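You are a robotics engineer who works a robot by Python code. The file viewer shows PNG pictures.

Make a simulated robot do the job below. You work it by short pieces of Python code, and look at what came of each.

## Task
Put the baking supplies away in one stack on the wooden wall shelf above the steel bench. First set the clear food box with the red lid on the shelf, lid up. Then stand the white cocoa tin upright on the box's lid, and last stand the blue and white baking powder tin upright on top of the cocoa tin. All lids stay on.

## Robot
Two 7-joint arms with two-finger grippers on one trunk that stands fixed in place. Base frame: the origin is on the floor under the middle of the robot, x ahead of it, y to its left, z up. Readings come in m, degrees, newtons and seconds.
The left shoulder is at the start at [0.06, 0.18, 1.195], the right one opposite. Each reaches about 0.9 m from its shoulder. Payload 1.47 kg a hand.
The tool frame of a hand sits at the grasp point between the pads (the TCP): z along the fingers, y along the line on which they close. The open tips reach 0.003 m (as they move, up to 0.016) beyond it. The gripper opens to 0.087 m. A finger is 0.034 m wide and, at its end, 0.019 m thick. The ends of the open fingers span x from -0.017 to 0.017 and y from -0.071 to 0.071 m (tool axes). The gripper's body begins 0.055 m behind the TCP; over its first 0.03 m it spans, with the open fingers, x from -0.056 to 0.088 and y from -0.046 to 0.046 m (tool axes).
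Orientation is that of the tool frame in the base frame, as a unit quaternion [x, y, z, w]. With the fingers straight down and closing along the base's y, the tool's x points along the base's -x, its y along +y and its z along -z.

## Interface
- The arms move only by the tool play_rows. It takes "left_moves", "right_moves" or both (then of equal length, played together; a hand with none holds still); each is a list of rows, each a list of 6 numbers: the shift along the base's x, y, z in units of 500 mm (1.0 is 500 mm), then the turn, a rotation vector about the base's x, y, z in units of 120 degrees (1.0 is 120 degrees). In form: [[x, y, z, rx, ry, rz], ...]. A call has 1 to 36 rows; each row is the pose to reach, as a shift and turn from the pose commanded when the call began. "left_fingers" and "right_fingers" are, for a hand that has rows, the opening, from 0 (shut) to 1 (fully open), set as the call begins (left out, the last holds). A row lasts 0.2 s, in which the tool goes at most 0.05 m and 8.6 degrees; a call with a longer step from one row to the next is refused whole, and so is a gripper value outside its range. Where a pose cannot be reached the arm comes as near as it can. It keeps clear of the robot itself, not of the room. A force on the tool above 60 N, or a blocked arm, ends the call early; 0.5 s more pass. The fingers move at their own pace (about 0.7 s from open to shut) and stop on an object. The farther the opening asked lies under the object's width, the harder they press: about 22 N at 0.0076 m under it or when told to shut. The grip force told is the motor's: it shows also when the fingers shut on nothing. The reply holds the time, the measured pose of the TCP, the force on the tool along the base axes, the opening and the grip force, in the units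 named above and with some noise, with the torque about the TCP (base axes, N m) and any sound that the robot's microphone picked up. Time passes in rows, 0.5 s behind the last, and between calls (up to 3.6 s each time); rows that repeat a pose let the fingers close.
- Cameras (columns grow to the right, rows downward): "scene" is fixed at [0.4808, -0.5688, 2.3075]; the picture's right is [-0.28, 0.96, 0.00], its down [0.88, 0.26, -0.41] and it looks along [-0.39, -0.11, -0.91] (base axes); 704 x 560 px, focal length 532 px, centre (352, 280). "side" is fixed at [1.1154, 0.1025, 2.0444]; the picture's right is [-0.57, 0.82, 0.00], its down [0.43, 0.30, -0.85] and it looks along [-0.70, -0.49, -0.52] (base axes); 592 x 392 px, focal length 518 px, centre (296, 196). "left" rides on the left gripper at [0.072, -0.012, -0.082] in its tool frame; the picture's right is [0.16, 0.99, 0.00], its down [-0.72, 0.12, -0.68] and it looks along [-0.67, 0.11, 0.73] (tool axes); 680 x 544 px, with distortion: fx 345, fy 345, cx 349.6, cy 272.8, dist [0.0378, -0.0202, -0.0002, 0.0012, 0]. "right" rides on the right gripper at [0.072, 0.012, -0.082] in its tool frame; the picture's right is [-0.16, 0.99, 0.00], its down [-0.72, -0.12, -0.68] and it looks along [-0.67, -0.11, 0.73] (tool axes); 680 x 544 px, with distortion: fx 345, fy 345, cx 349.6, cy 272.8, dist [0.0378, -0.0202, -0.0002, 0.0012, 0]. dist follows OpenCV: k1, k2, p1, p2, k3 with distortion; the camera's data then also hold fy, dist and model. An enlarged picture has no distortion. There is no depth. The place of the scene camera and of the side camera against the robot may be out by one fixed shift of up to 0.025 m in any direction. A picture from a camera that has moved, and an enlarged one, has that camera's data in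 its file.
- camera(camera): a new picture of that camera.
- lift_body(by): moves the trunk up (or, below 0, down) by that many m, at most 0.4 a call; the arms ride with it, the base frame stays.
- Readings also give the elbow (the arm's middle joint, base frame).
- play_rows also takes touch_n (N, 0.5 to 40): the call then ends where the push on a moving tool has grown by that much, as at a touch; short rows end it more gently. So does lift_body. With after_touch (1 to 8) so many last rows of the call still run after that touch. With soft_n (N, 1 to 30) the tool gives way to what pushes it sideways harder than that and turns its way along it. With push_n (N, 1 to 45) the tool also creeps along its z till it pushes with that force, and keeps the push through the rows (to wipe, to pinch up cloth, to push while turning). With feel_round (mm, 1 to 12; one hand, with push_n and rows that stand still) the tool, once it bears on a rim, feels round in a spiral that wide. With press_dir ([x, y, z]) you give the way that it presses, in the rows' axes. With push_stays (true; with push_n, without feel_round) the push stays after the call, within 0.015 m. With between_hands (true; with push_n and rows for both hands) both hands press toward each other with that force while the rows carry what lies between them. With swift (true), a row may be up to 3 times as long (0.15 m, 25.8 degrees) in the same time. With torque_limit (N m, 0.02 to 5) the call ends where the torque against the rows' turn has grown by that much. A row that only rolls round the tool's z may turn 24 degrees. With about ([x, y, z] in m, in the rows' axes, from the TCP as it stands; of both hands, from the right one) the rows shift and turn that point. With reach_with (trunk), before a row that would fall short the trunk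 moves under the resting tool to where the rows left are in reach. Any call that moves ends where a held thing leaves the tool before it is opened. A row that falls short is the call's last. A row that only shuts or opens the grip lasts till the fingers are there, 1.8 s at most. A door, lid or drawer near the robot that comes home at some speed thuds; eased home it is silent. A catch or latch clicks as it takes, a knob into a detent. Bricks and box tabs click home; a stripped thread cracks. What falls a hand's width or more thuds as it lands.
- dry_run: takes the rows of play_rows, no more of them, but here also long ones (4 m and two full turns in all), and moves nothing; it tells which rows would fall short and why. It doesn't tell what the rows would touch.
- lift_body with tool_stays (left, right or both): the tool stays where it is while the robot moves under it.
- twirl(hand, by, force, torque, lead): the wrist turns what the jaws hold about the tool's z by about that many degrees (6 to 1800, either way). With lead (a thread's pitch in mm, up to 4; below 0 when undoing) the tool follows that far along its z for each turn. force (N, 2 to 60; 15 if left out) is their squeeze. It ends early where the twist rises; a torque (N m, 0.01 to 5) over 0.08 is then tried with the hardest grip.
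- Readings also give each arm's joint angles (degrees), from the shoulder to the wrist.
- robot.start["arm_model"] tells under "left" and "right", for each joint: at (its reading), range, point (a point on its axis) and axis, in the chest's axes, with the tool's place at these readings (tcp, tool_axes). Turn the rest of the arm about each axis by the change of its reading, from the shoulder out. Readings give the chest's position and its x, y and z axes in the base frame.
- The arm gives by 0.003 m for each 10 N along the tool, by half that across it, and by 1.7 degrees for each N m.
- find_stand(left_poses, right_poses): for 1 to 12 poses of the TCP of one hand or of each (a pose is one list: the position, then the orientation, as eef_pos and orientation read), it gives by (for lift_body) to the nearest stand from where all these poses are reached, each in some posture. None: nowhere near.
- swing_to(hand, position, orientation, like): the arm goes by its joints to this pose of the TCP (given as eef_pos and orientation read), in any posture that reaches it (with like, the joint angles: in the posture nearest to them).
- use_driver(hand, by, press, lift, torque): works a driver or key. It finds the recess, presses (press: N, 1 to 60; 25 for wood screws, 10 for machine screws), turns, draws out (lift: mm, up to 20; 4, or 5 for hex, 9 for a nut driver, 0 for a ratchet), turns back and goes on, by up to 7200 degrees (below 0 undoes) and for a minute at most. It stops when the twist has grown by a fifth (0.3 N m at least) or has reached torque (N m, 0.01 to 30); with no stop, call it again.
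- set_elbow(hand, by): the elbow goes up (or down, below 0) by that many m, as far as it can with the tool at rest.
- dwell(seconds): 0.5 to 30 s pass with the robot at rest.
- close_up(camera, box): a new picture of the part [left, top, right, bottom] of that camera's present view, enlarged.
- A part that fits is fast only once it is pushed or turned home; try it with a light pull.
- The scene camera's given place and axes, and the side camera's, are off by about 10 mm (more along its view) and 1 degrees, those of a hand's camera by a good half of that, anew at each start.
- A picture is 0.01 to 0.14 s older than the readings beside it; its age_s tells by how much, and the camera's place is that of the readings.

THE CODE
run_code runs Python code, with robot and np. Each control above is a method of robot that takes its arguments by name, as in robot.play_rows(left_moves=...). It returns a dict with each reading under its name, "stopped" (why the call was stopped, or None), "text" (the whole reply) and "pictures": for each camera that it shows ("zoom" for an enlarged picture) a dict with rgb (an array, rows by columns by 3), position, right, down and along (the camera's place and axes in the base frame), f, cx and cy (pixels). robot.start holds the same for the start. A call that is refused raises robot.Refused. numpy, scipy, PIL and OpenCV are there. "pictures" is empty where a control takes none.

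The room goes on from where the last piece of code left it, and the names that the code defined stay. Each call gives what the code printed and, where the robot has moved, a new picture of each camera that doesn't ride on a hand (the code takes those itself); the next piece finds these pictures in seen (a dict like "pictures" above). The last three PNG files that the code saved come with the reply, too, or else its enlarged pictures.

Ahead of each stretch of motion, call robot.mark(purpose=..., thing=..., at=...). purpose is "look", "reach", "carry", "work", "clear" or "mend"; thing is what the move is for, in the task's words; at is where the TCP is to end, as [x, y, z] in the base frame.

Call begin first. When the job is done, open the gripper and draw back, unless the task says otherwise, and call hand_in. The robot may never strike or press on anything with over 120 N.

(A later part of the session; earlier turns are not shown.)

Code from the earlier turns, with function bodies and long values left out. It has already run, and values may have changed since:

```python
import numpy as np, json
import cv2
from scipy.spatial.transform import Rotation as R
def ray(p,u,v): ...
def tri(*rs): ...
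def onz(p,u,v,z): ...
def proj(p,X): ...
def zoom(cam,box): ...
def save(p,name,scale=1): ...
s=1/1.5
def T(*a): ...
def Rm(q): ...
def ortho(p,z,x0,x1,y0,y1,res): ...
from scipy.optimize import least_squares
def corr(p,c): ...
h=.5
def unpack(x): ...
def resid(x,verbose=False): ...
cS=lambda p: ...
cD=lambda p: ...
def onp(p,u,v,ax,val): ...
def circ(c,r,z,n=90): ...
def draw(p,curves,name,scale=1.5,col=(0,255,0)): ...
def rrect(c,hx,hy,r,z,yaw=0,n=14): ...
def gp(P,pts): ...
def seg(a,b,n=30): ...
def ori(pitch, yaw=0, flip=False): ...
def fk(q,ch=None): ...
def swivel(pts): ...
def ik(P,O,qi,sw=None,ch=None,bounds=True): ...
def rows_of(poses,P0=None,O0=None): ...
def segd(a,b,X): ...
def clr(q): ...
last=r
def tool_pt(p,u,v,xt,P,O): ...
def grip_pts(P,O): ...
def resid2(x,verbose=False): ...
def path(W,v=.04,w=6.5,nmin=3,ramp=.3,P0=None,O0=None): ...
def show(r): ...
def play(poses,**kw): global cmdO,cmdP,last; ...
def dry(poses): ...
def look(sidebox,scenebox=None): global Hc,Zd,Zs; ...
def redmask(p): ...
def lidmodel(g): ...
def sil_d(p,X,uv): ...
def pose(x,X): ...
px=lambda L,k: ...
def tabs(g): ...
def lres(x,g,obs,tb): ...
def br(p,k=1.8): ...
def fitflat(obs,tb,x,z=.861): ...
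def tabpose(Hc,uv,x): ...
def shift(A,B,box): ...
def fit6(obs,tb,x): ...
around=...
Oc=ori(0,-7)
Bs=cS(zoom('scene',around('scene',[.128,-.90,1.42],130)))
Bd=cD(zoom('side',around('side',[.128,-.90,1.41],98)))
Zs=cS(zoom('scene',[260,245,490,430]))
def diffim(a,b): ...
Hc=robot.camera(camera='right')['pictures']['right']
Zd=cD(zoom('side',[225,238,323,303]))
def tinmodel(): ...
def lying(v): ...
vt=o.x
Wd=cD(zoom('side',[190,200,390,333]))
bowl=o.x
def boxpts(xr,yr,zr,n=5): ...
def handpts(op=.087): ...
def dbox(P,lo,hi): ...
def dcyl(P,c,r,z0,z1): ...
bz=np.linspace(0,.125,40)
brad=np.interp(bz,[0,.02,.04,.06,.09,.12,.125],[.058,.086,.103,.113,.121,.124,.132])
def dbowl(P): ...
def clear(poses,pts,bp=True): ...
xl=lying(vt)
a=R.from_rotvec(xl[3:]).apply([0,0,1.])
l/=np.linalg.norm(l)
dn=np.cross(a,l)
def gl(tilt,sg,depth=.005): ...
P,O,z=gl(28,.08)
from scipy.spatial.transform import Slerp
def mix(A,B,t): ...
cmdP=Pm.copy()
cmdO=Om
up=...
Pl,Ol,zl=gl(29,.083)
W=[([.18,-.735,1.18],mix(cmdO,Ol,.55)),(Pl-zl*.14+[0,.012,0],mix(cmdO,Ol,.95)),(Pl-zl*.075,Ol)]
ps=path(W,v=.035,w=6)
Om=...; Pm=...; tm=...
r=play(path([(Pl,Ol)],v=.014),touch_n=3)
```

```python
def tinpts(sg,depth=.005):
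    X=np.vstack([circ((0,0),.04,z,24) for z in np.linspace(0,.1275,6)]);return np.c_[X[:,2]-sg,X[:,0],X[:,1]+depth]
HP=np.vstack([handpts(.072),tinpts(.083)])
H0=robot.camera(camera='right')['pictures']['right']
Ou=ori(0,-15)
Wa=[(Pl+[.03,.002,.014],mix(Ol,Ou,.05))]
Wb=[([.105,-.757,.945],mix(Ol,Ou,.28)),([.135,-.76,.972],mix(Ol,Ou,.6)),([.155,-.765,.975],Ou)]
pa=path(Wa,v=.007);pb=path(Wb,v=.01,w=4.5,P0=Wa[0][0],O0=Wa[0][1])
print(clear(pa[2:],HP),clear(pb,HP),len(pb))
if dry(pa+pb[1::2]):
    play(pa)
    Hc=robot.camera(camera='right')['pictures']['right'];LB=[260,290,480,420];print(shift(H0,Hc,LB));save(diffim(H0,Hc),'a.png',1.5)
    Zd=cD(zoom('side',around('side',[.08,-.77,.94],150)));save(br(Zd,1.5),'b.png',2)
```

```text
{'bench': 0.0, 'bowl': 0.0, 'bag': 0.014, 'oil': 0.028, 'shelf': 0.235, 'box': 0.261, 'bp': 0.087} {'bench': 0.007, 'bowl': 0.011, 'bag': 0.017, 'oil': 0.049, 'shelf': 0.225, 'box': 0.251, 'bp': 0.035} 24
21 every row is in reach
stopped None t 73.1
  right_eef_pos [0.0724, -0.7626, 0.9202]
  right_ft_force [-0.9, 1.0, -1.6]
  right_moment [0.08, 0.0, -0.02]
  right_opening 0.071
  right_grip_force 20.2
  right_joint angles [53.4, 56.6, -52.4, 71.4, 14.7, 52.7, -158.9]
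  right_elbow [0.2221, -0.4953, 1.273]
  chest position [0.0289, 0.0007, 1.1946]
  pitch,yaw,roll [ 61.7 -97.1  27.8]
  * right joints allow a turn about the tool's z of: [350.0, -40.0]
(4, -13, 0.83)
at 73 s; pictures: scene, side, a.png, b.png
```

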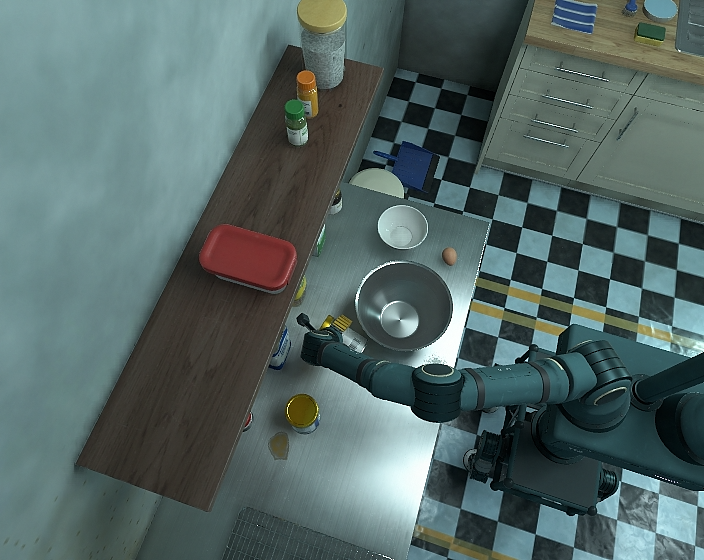

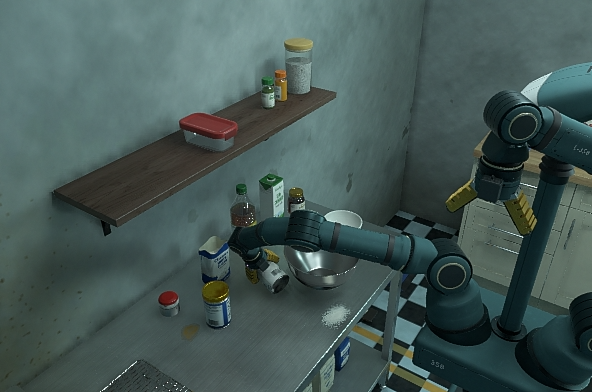

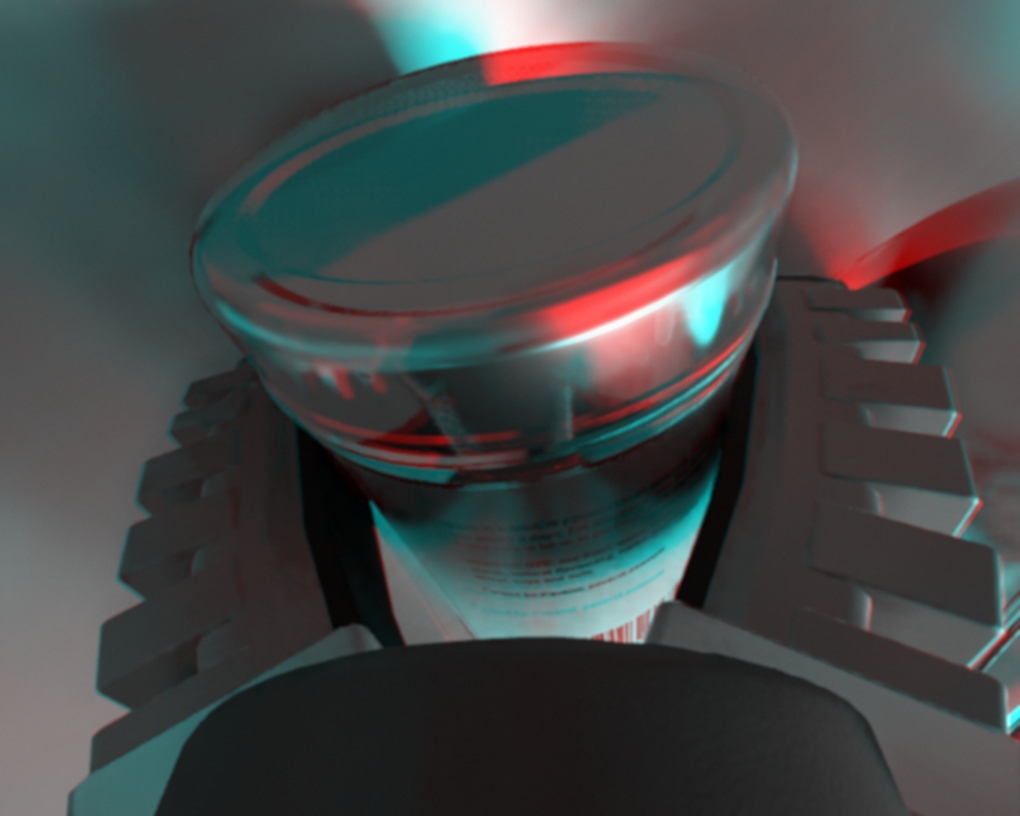

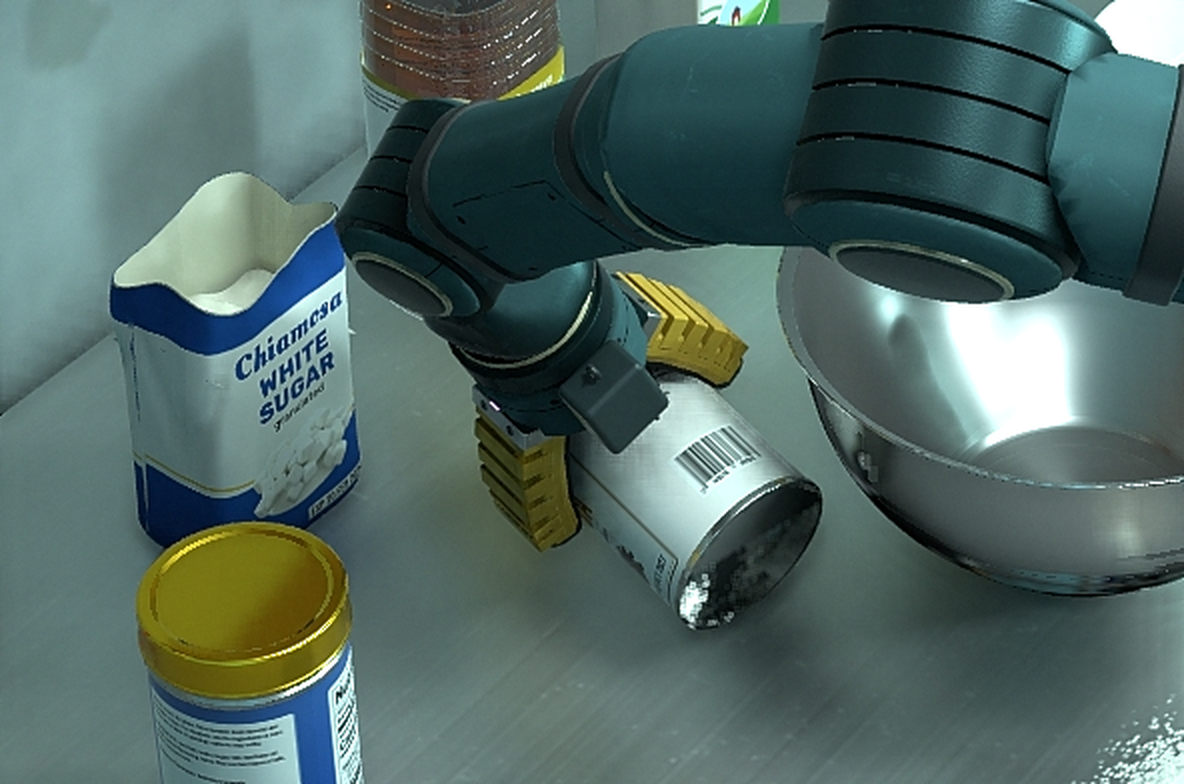

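```python
TP=tinpts(.083)
def standup(n=24):
    out=[];k=np.arange(n)+.5;sp=np.minimum(1,np.minimum(k,n-k)/4);ts=np.cumsum(sp)/sp.sum();zmax=cmdP[2]
    for t in ts:
        O=mix(cmdO,Ou,t);z=.861-O.apply(TP)[:,2].min()-.0005;zmax=max(zmax,z)
        x=np.interp(t,[0,.3,.6,1],[cmdP[0],.105,.133,.152]);y=np.interp(t,[0,.3,.6,1],[cmdP[1],-.757,-.755,-.76])
        out.append((np.array([x,y,zmax]),O))
    return out
pb=standup()
for P,O in pb[::2]:print(P,np.degrees(np.arcsin(O.apply([1,0,0])[2])).round(0),clear([(P,O)],HP))
if dry(pb):
    play(pb,touch_n=8)
    look(around('side',[.15,-.76,.93],150),around('scene',[.15,-.74,.93],180));save(br(Zd,1.5),'b.png',2);save(diffim(H0,Hc),'a.png',1.5);print(shift(H0,Hc,LB))
```

```text
[ 0.0727 -0.763   0.9189] 6.0 {'bench': 0.006, 'bowl': 0.011, 'bag': 0.016, 'oil': 0.049, 'shelf': 0.235, 'box': 0.261, 'bp': 0.086}
[ 0.0782 -0.762   0.9189] 10.0 {'bench': 0.0, 'bowl': 0.016, 'bag': 0.025, 'oil': 0.059, 'shelf': 0.237, 'box': 0.263, 'bp': 0.082}
[ 0.0885 -0.7601  0.9279] 18.0 {'bench': -0.0, 'bowl': 0.022, 'bag': 0.039, 'oil': 0.079, 'shelf': 0.233, 'box': 0.259, 'bp': 0.081}
[ 0.0995 -0.758   0.9369] 26.0 {'bench': -0.0, 'bowl': 0.026, 'bag': 0.056, 'oil': 0.083, 'shelf': 0.235, 'box': 0.261, 'bp': 0.08}
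[ 0.1097 -0.7567  0.9443] 34.0 {'bench': -0.0, 'bowl': 0.029, 'bag': 0.056, 'oil': 0.089, 'shelf': 0.245, 'box': 0.271, 'bp': 0.079}
[ 0.119  -0.756   0.9498] 43.0 {'bench': -0.0, 'bowl': 0.033, 'bag': 0.055, 'oil': 0.095, 'shelf': 0.258, 'box': 0.284, 'bp': 0.07}
[ 0.1283 -0.7553  0.9533] 51.0 {'bench': -0.0, 'bowl': 0.04, 'bag': 0.056, 'oil': 0.103, 'shelf': 0.263, 'box': 0.289, 'bp': 0.061}
[ 0.1354 -0.7556  0.9548] 60.0 {'bench': -0.0, 'bowl': 0.045, 'bag': 0.058, 'oil': 0.11, 'shelf': 0.274, 'box': 0.3, 'bp': 0.054}
[ 0.1401 -0.7569  0.9548] 69.0 {'bench': 0.0, 'bowl': 0.049, 'bag': 0.059, 'oil': 0.116, 'shelf': 0.288, 'box': 0.314, 'bp': 0.05}
[ 0.1449 -0.7581  0.9548] 77.0 {'bench': 0.003, 'bowl': 0.052, 'bag': 0.062, 'oil': 0.122, 'shelf': 0.3, 'box': 0.326, 'bp': 0.045}
[ 0.1493 -0.7593  0.9548] 85.0 {'bench': 0.007, 'bowl': 0.055, 'bag': 0.066, 'oil': 0.129, 'shelf': 0.312, 'box': 0.338, 'bp': 0.041}
[ 0.1517 -0.7599  0.9548] 89.0 {'bench': 0.01, 'bowl': 0.057, 'bag': 0.069, 'oil': 0.133, 'shelf': 0.318, 'box': 0.345, 'bp': 0.038}
24 every row is in reach
stopped None t 78.8
  right_eef_pos [0.1525, -0.7581, 0.9548]
  right_ft_force [0.0, -0.5, -2.5]
  right_moment [0.01, 0.0, 0.01]
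  right_opening 0.0708
  right_grip_force 20.0
  right_joint angles [21.8, 96.9, -81.6, 105.8, 58.5, -33.7, -131.4]
  right_elbow [0.383, -0.3204, 1.0901]
  chest position [0.0291, 0.0007, 1.1945]
  pitch,yaw,roll [  0.1 -15.1  -0. ]
  * right joints allow a turn about the tool's z of: [360.0, -70.0]
(179, -177, 0.48)
at 79 s; pictures: scene, side, c.png, b.png, a.png
```

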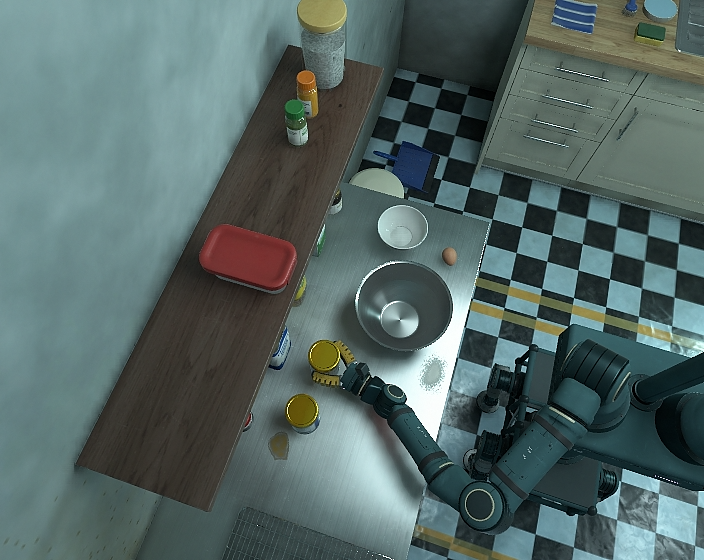

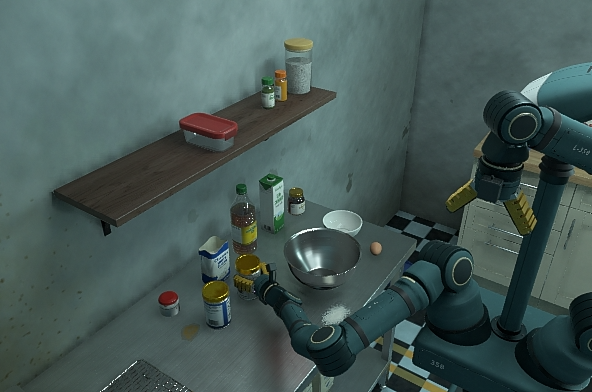

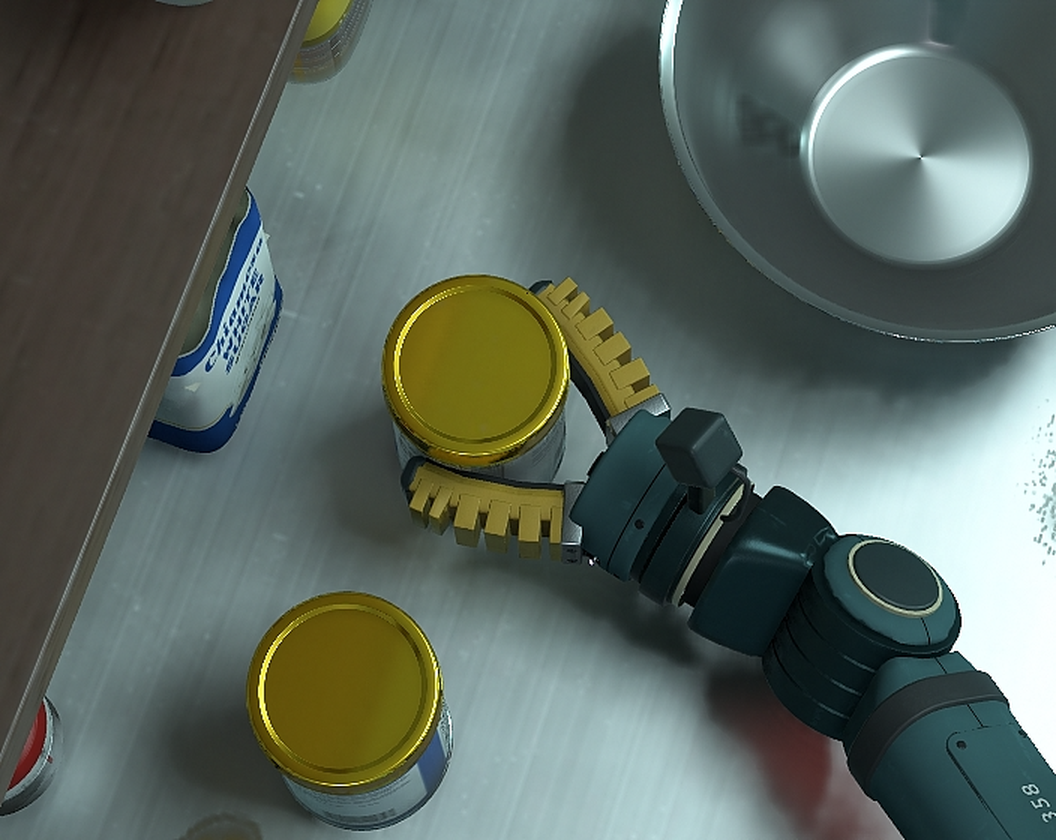

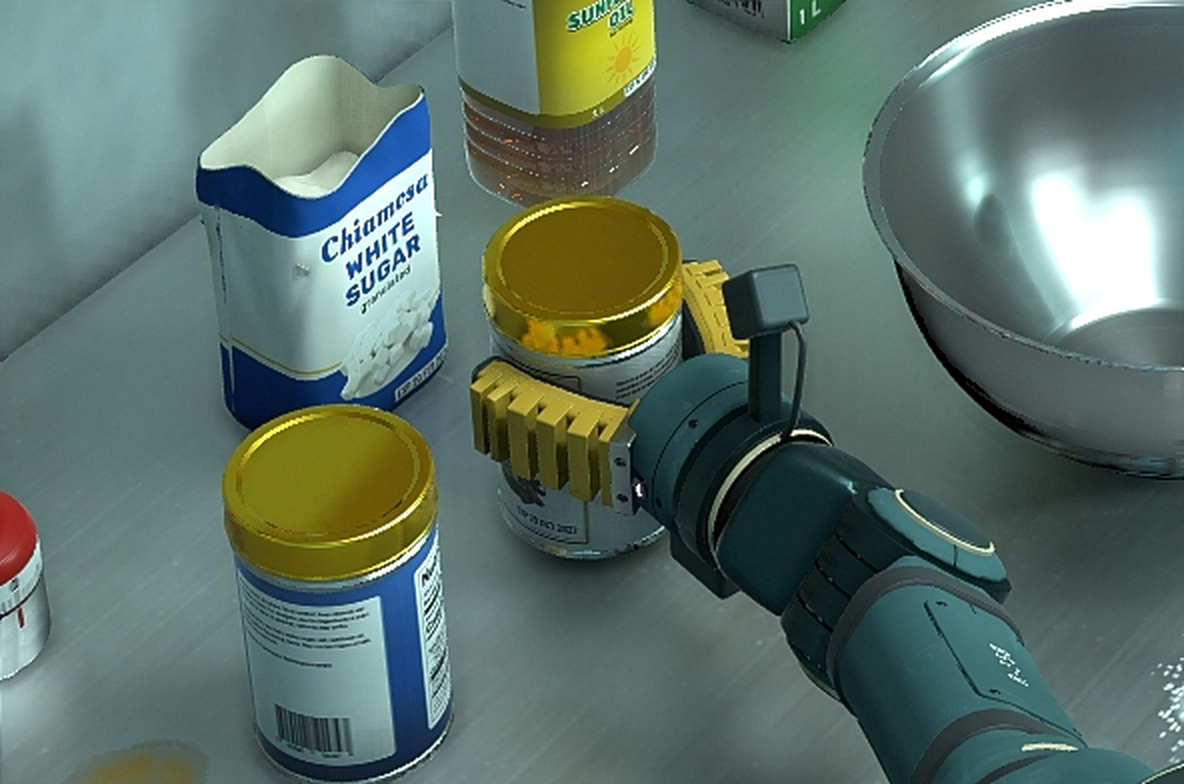

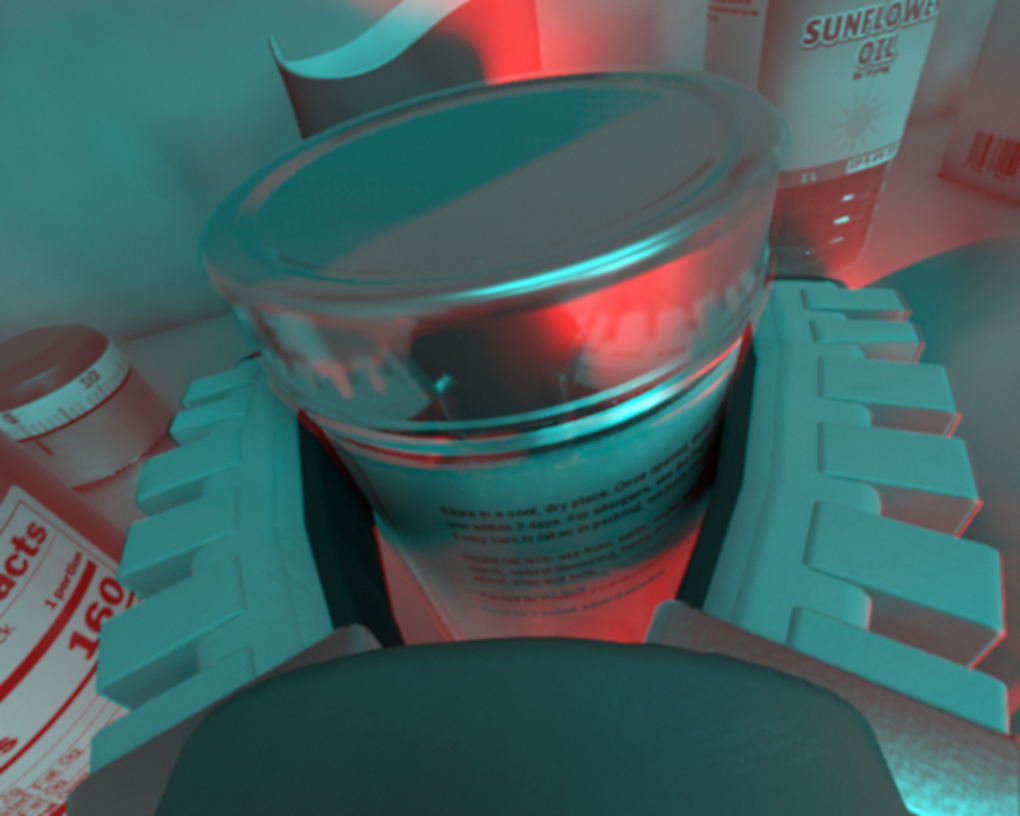

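```python
Pm=np.array(last['right_eef_pos']);tc=T((Zs,476,365,s),(Zd,582,259,h));print(tc,Ou.inv().apply(tc[0]-Pm))
ob=[(Zd,px([(500,515),(520,542),(555,556),(590,560),(630,554),(662,537)],h))]
o=least_squares(lambda v:sil_d(Zd,circ(v,.0385,tc[0][2]-.127),ob[0][1]),tc[0][:2],x_scale=.01);print('bottom',o.x,o.fun.std())
H1=robot.camera(camera='right')['pictures']['right']
def subshift(A,B,box):
    l,t,r_,b=box;f=lambda p:(lambda g:g/cv2.GaussianBlur(g,(0,0),4)-1)(cv2.cvtColor(np.ascontiguousarray(p['rgb']),cv2.COLOR_RGB2GRAY).astype('f4')+5)
    m=cv2.matchTemplate(f(B)[t-30:b+30,l-30:r_+30],f(A)[t:b,l:r_],cv2.TM_CCOEFF_NORMED);_,v,_,(x,y)=cv2.minMaxLoc(m)
    try:
        dx=(m[y,x-1]-m[y,x+1])/(2*(m[y,x-1]-2*m[y,x]+m[y,x+1]));dy=(m[y-1,x]-m[y+1,x])/(2*(m[y-1,x]-2*m[y,x]+m[y+1,x]))
    except IndexError: dx=dy=0
    return round(float(x+dx-30),2),round(float(y+dy-30),2),round(v,2)
LB=[295,325,420,400]
r=robot.dwell(seconds=4);show(r);print(r.get('right_mean force'))
Hc=robot.camera(camera='right')['pictures']['right'];print(subshift(H1,Hc,LB));save(diffim(H1,Hc),'a.png',1.5)
```

```text
(array([ 0.1499, -0.7624,  1.0008]), [np.float64(3.6999125452283276e-05), np.float64(3.6999125452044636e-05)]) [0.046  0.0014 0.0049]
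bottom [ 0.152  -0.7641] 0.6170080221882626
stopped None t 82.8
  right_eef_pos [0.1525, -0.7583, 0.9547]
  right_ft_force [0.4, -0.7, -3.6]
  right_moment [0.03, -0.01, 0.0]
  right_opening 0.0708
  right_grip_force 20.1
  right_joint angles [21.8, 96.9, -81.6, 105.8, 58.4, -33.7, -131.3]
  right_elbow [0.383, -0.3204, 1.0901]
  chest position [0.029, 0.0006, 1.1945]
  pitch,yaw,roll [  0.1 -15.3  -0. ]
[-0.02, -0.07, -3.19]
(0.0, 0.0, 0.99)
at 83 s; pictures: scene, side, a.png
```

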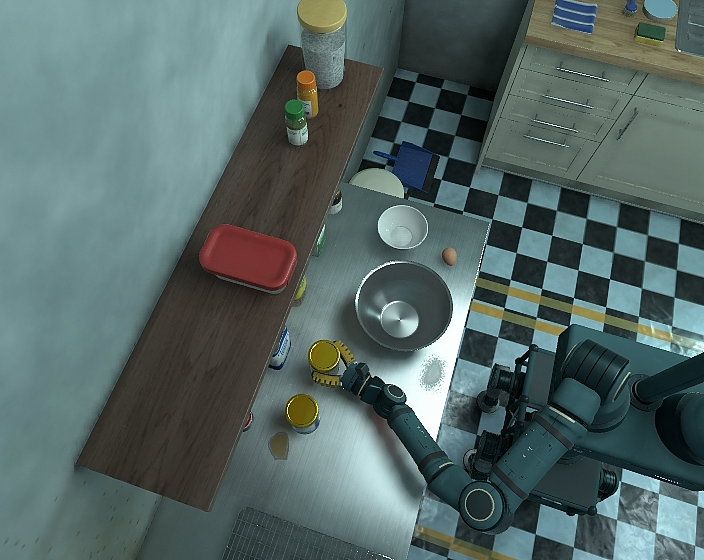

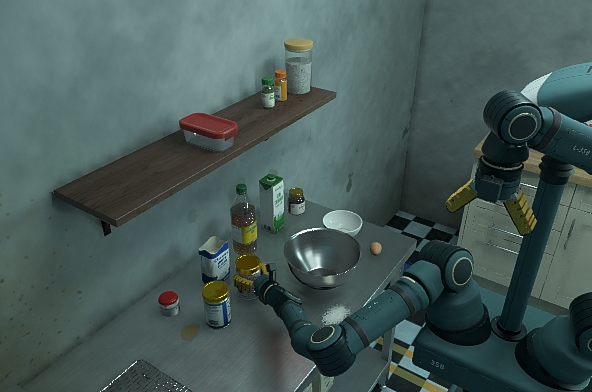

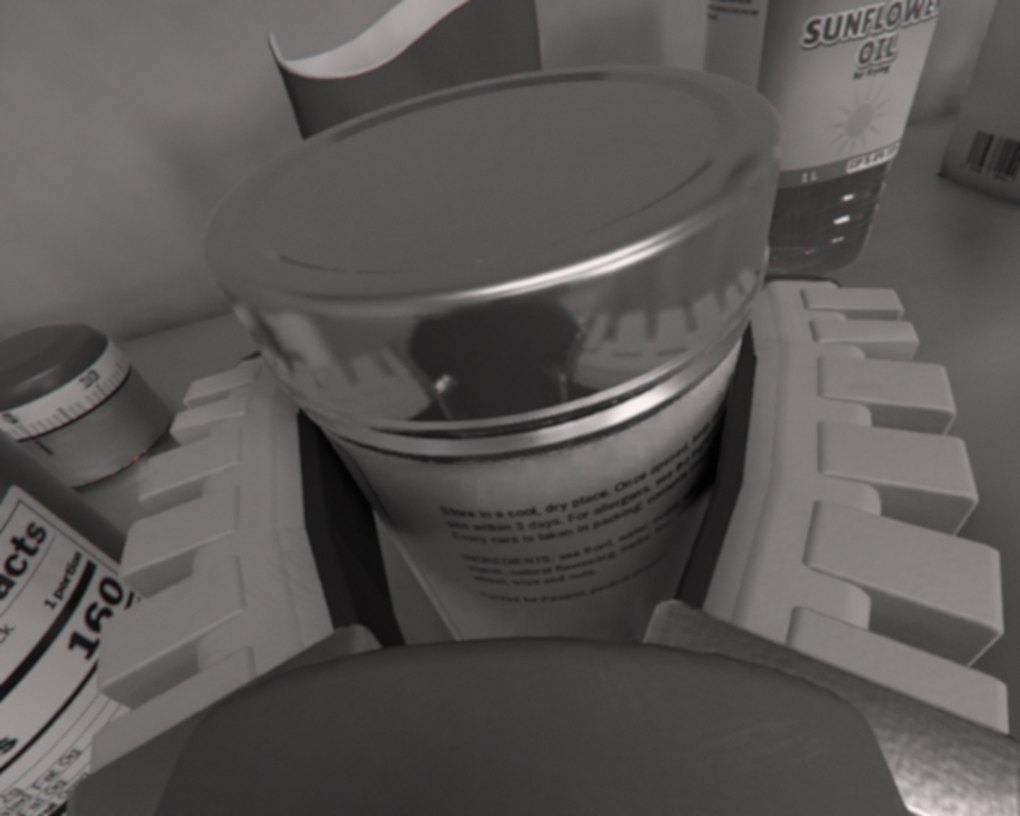

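```python
robot.mark(purpose='carry',thing='white cocoa tin',at=[.1275,-.893,1.517])
tp=np.array([.165,-.728,1.002]);ps=[((cmdP+tp)/2,ori(0,-13.5)),(tp,ori(0,-12))]
print(clear(ps,HP));play(ps)
Hc=robot.camera(camera='right')['pictures']['right'];print(subshift(H1,Hc,LB));save(diffim(H1,Hc),'a.png',1.5)
```

```text
{'bench': 0.034, 'bowl': 0.049, 'bag': 0.085, 'oil': 0.149, 'shelf': 0.291, 'box': 0.317, 'bp': 0.033}
stopped None t 83.7
  right_eef_pos [0.1654, -0.7267, 1.0007]
  right_ft_force [-1.0, -0.6, -2.5]
  right_moment [-0.01, -0.04, -0.01]
  right_opening 0.0708
  right_grip_force 20.8
  right_joint angles [15.3, 91.0, -81.3, 116.5, 48.2, -39.5, -125.5]
  right_elbow [0.401, -0.301, 1.1409]
  chest position [0.0311, -0.0011, 1.1937]
  pitch,yaw,roll [ -0.  -12.   -0.2]
  * right joints allow a turn about the tool's z of: [360.0, -90.0]
(-0.02, -0.05, 0.99)
at 84 s; pictures: scene, side, a.png
```

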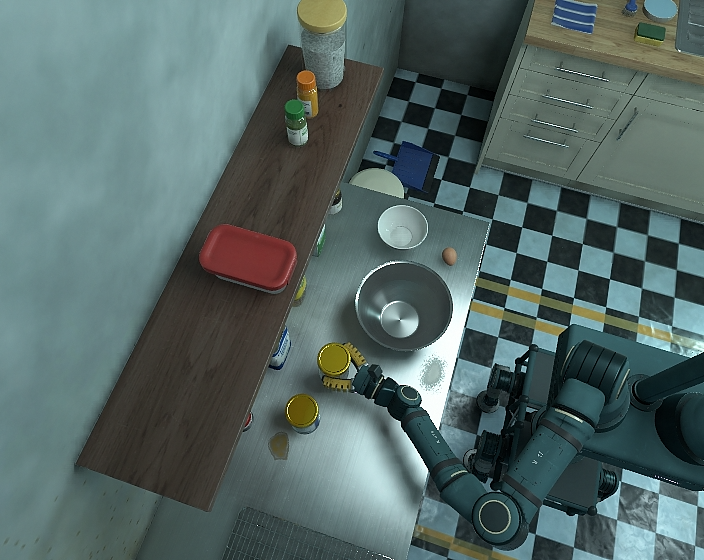

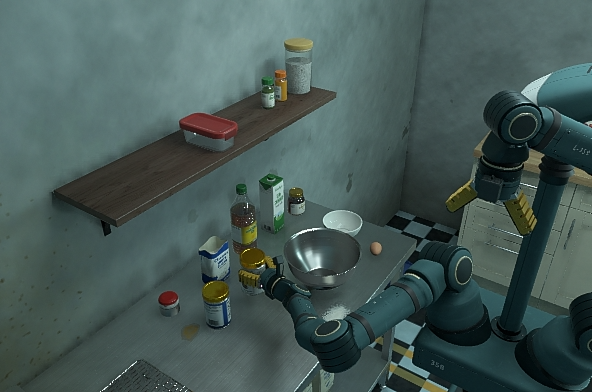

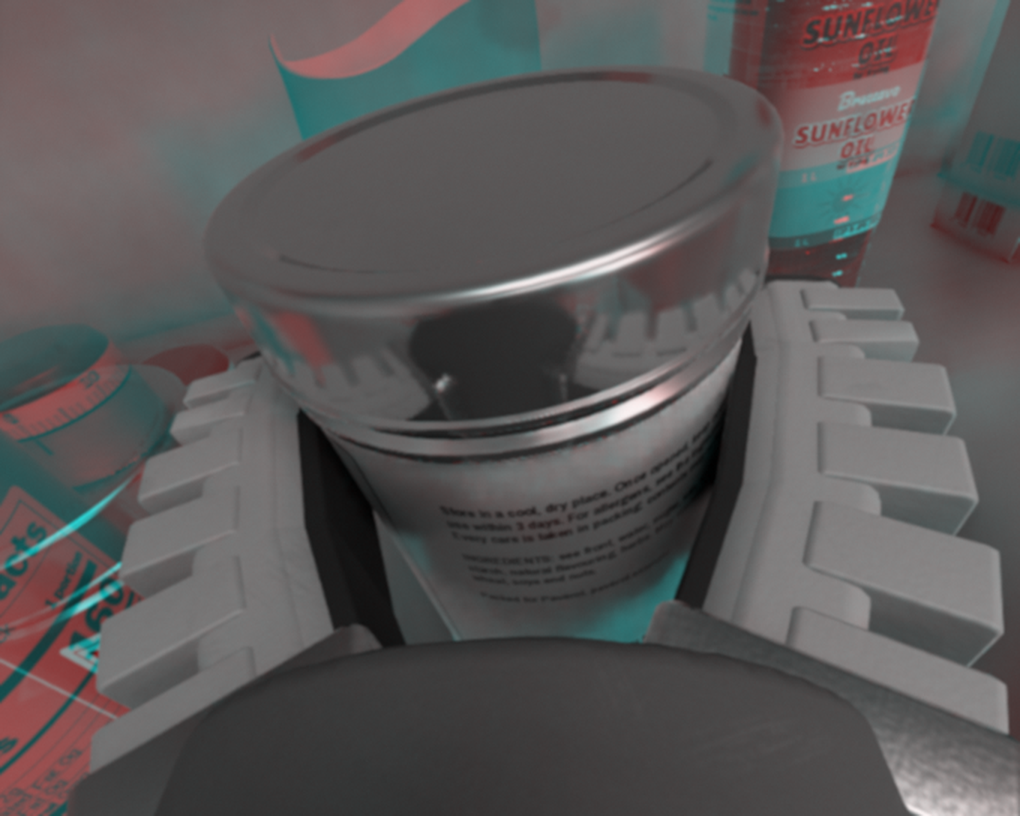

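```python
Wa=[([.19,-.718,1.10],ori(4,-6)),([.21,-.715,1.21],ori(6,-1))]
Wb=[([.225,-.715,1.33],ori(6,2)),([.225,-.718,1.46],ori(6,2)),([.205,-.745,1.548],ori(5,2)),([.155,-.835,1.555],ori(2,1)),([.1285,-.893,1.537],ori(0))]
pa=path(Wa,v=.022);pb=path(Wb,v=.022,P0=Wa[-1][0],O0=Wa[-1][1]);print(len(pa),len(pb),clear(pa,HP),clear(pb,HP))
if dry(Wa+pb+[([.1285,-.893,1.51],ori(0))]):
    r=play(pa)
    Hc=robot.camera(camera='right')['pictures']['right'];sh=subshift(H1,Hc,LB);print(sh)
    if not r['stopped'] and np.hypot(*sh[:2])<.6 and sh[2]>.8:
        r=play(pb)
    look(around('side',[.128,-.87,1.48],140),around('scene',[.128,-.87,1.49],200));save(br(Zd,1.4),'b.png',2);save(diffim(H1,Hc),'a.png',1.5);print(subshift(H1,Hc,LB))
```

```text
14 28 {'bench': 0.06, 'bowl': 0.05, 'bag': 0.102, 'oil': 0.165, 'shelf': 0.104, 'box': 0.132, 'bp': 0.033} {'bench': 0.264, 'bowl': 0.18, 'bag': 0.163, 'oil': 0.213, 'shelf': 0.042, 'box': 0.013, 'bp': 0.14}
31 every row is in reach
stopped None t 86.9
  right_eef_pos [0.2088, -0.7144, 1.2087]
  right_ft_force [0.1, 0.7, -3.5]
  right_moment [0.0, 0.01, 0.0]
  right_opening 0.0708
  right_grip_force 20.4
  right_joint angles [-4.0, 59.8, -101.0, 127.5, 6.1, -40.3, -124.9]
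  right_elbow [0.3738, -0.258, 1.3705]
  chest position [0.0309, 0.0001, 1.1967]
  pitch,yaw,roll [ 5.6 -1.5 -0. ]
  * right joints allow a turn about the tool's z of: [360.0, -140.0]
(-0.07, -0.13, 0.97)
stopped None t 93.1
  right_eef_pos [0.1284, -0.8935, 1.5353]
  right_ft_force [1.5, 0.1, -4.0]
  right_moment [0.03, 0.0, 0.01]
  right_opening 0.0708
  right_grip_force 21.0
  right_joint angles [22.6, 12.3, -73.3, 66.6, -40.2, -1.5, -126.6]
  right_elbow [0.1259, -0.3648, 1.5023]
  chest position [0.0314, -0.0002, 1.1942]
  pitch,yaw,roll [-0.2 -0.1 -0.2]
  * right joints allow a turn about the tool's z of: [360.0, -140.0]
(-0.13, -0.2, 0.95)
at 93 s; pictures: scene, side, c.png, b.png, a.png
```

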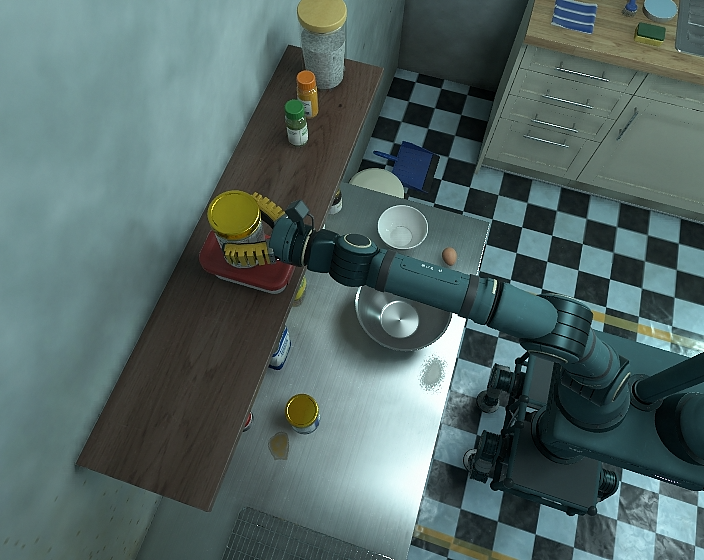

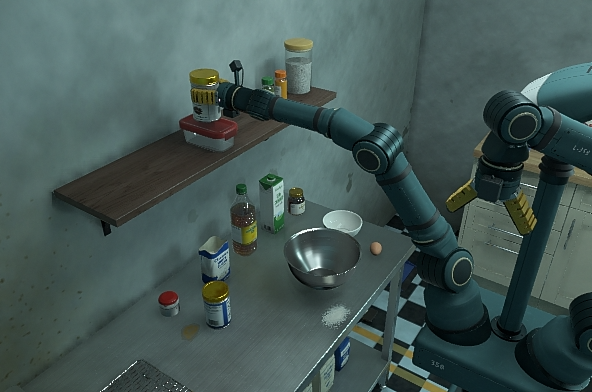

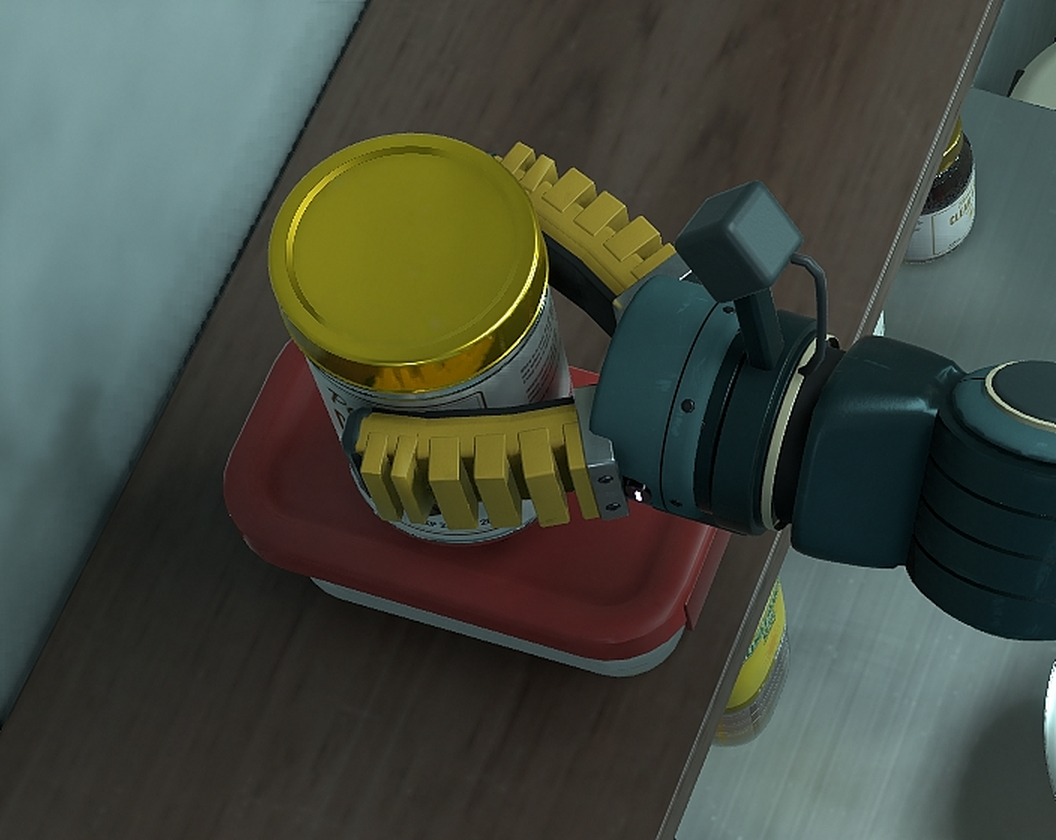

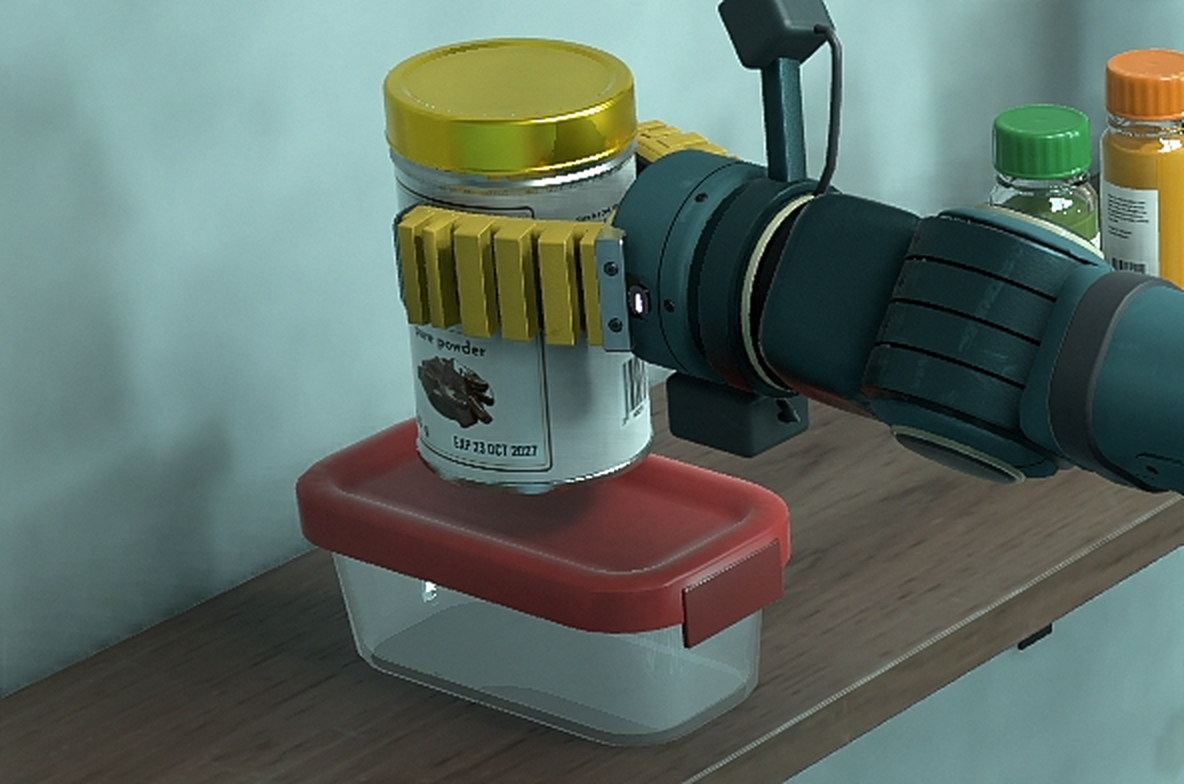

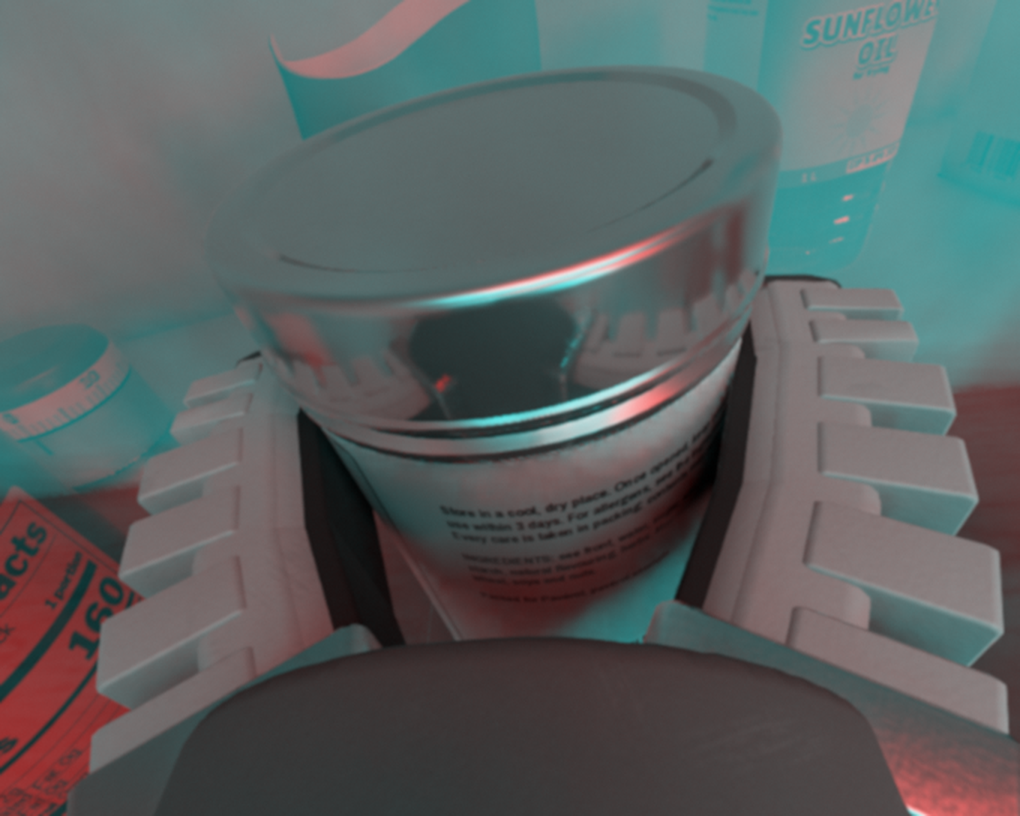

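```python
Pm=np.array(last['right_eef_pos']);tc=T((Zs,408,250,s),(Zd,508,79,h));print('top',tc,tc[0]-Pm)
ob=[(Zd,px([(420,452),(440,477),(480,490),(525,493),(580,486),(630,468),(652,440)],h)),(Zs,px([(395,527),(420,540),(455,545),(490,541),(520,528)],s))]
o=least_squares(lambda v:np.concatenate([sil_d(p,circ(v[:2],.0385,v[2]),uv) for p,uv in ob]),tc[0]-[0,0,.127],x_scale=.01);print('bottom',o.x,o.fun.std())
obsS=[(Bs,px([(345,141),(400,150),(620,213),(835,275),(895,320),(130,420),(170,295),(215,205),(270,156),(200,531),(420,597),(680,675),(730,683),(800,665)],s)),
      (Bd,px([(500,177),(570,185),(720,230),(900,285),(945,320),(241,285),(300,237),(400,193),(255,365),(300,381),(480,440),(650,491),(710,496),(780,487)],h))]
xs=fitflat(obsS,[],[.128,-.899,.01],1.3705);fit6(obsS,[],xs+[0,0,0,.001,.001,0])
```

```text
top (array([ 0.1267, -0.895 ,  1.5831]), [np.float64(0.000435697544000701), np.float64(0.000435697544000532)]) [-0.0017 -0.0015  0.0478]
bottom [ 0.1256 -0.9006  1.4536] 0.4361819196858375
box [ 0.1286 -0.8985] 0.4603132008797234 1.0756765976475902
box [ 0.1289 -0.9001  1.3683] yaw,pitch,roll [ 0.3531 -0.1839 -1.6974] 0.5983473944176877
 bottom ends [[0.1285, -0.8321, 1.3681], [0.1293, -0.9681, 1.3685]]
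at 93 s; pictures: none, as the robot has not moved
```

```python
def fittin(ob,x):
    o=least_squares(lambda v:np.concatenate([sil_d(p,pose(np.r_[v,0],tinmodel()),uv)/p['f']*np.linalg.norm(p['position']-v[:3])*1000 for p,uv in ob]),np.r_[x,.001,.001],x_scale=.01)
    v=np.r_[o.x,0];print('tin bottom',v[:3],'top',pose(v,[0,0,.1275]),'tilt x,y',np.degrees(v[3:5]),'res',o.fun.std().round(2));return v
ob=[(Zd,px([(420,452),(440,477),(480,490),(525,493),(580,486),(630,468),(652,440),(384,88),(400,61),(450,43),(510,38),(570,42),(620,58),(633,80)],h)),(Zs,px([(395,527),(420,540),(455,545),(490,541),(520,528),(268,258),(282,205),(330,155),(410,133),(480,149),(530,200),(548,260)],s))]
v=fittin(ob,[.126,-.9,1.454])
dR=R.from_rotvec([-np.clip(v[3],-.035,.035),0,0]);On=dR*cmdO
off=dR.apply(v[:3]-Pm);tp=np.r_[np.array([.1283,-.8985])-off[:2]+(cmdP-Pm)[:2],1.528];print(tp,off)
ps=path([(tp,On)],v=.005,w=1)+[(np.r_[tp[:2],z],On) for z in np.arange(1.526,1.508,-.0015)]
if dry(ps):
    r=play(ps,touch_n=3.5)
    look(around('side',[.128,-.87,1.48],140),around('scene',[.128,-.87,1.49],200));save(br(Zd,1.4),'b.png',2);save(diffim(H1,Hc),'a.png',1.5);print(subshift(H1,Hc,LB))
```

```text
tin bottom [ 0.1261 -0.9005  1.4549] top [ 0.1254 -0.8966  1.5824] tilt x,y [-1.7411 -0.2867] res 0.37
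[ 0.1307 -0.8935  1.528 ] [-0.0023 -0.0045 -0.0805]
17 every row is in reach
stopped stopped in row 11 (right hand): the force on the tool changed by as much as was asked; the commanded pose now lies on the row's line, as far along as the tool got t 95.9
  right_eef_pos [0.1308, -0.8935, 1.5203]
  right_ft_force [0.2, 0.0, -3.0]
  right_moment [0.04, 0.03, -0.02]
  right_opening 0.0708
  right_grip_force 20.0
  right_joint angles [21.7, 12.6, -73.9, 68.4, -40.8, -1.5, -126.4]
  right_elbow [0.1334, -0.3619, 1.5034]
  chest position [0.0317, -0.0001, 1.1942]
  pitch,yaw,roll [ 1.5 -0.1  0.3]
  * right joints allow a turn about the tool's z of: [360.0, -140.0]
  * stopped in row 11 (right hand): the force on the tool changed by as much as was asked; the commanded pose now lies on the row's line, as far along as the tool got
(-0.12, -0.19, 0.95)
at 96 s; pictures: scene, side, c.png, b.png, a.png
```

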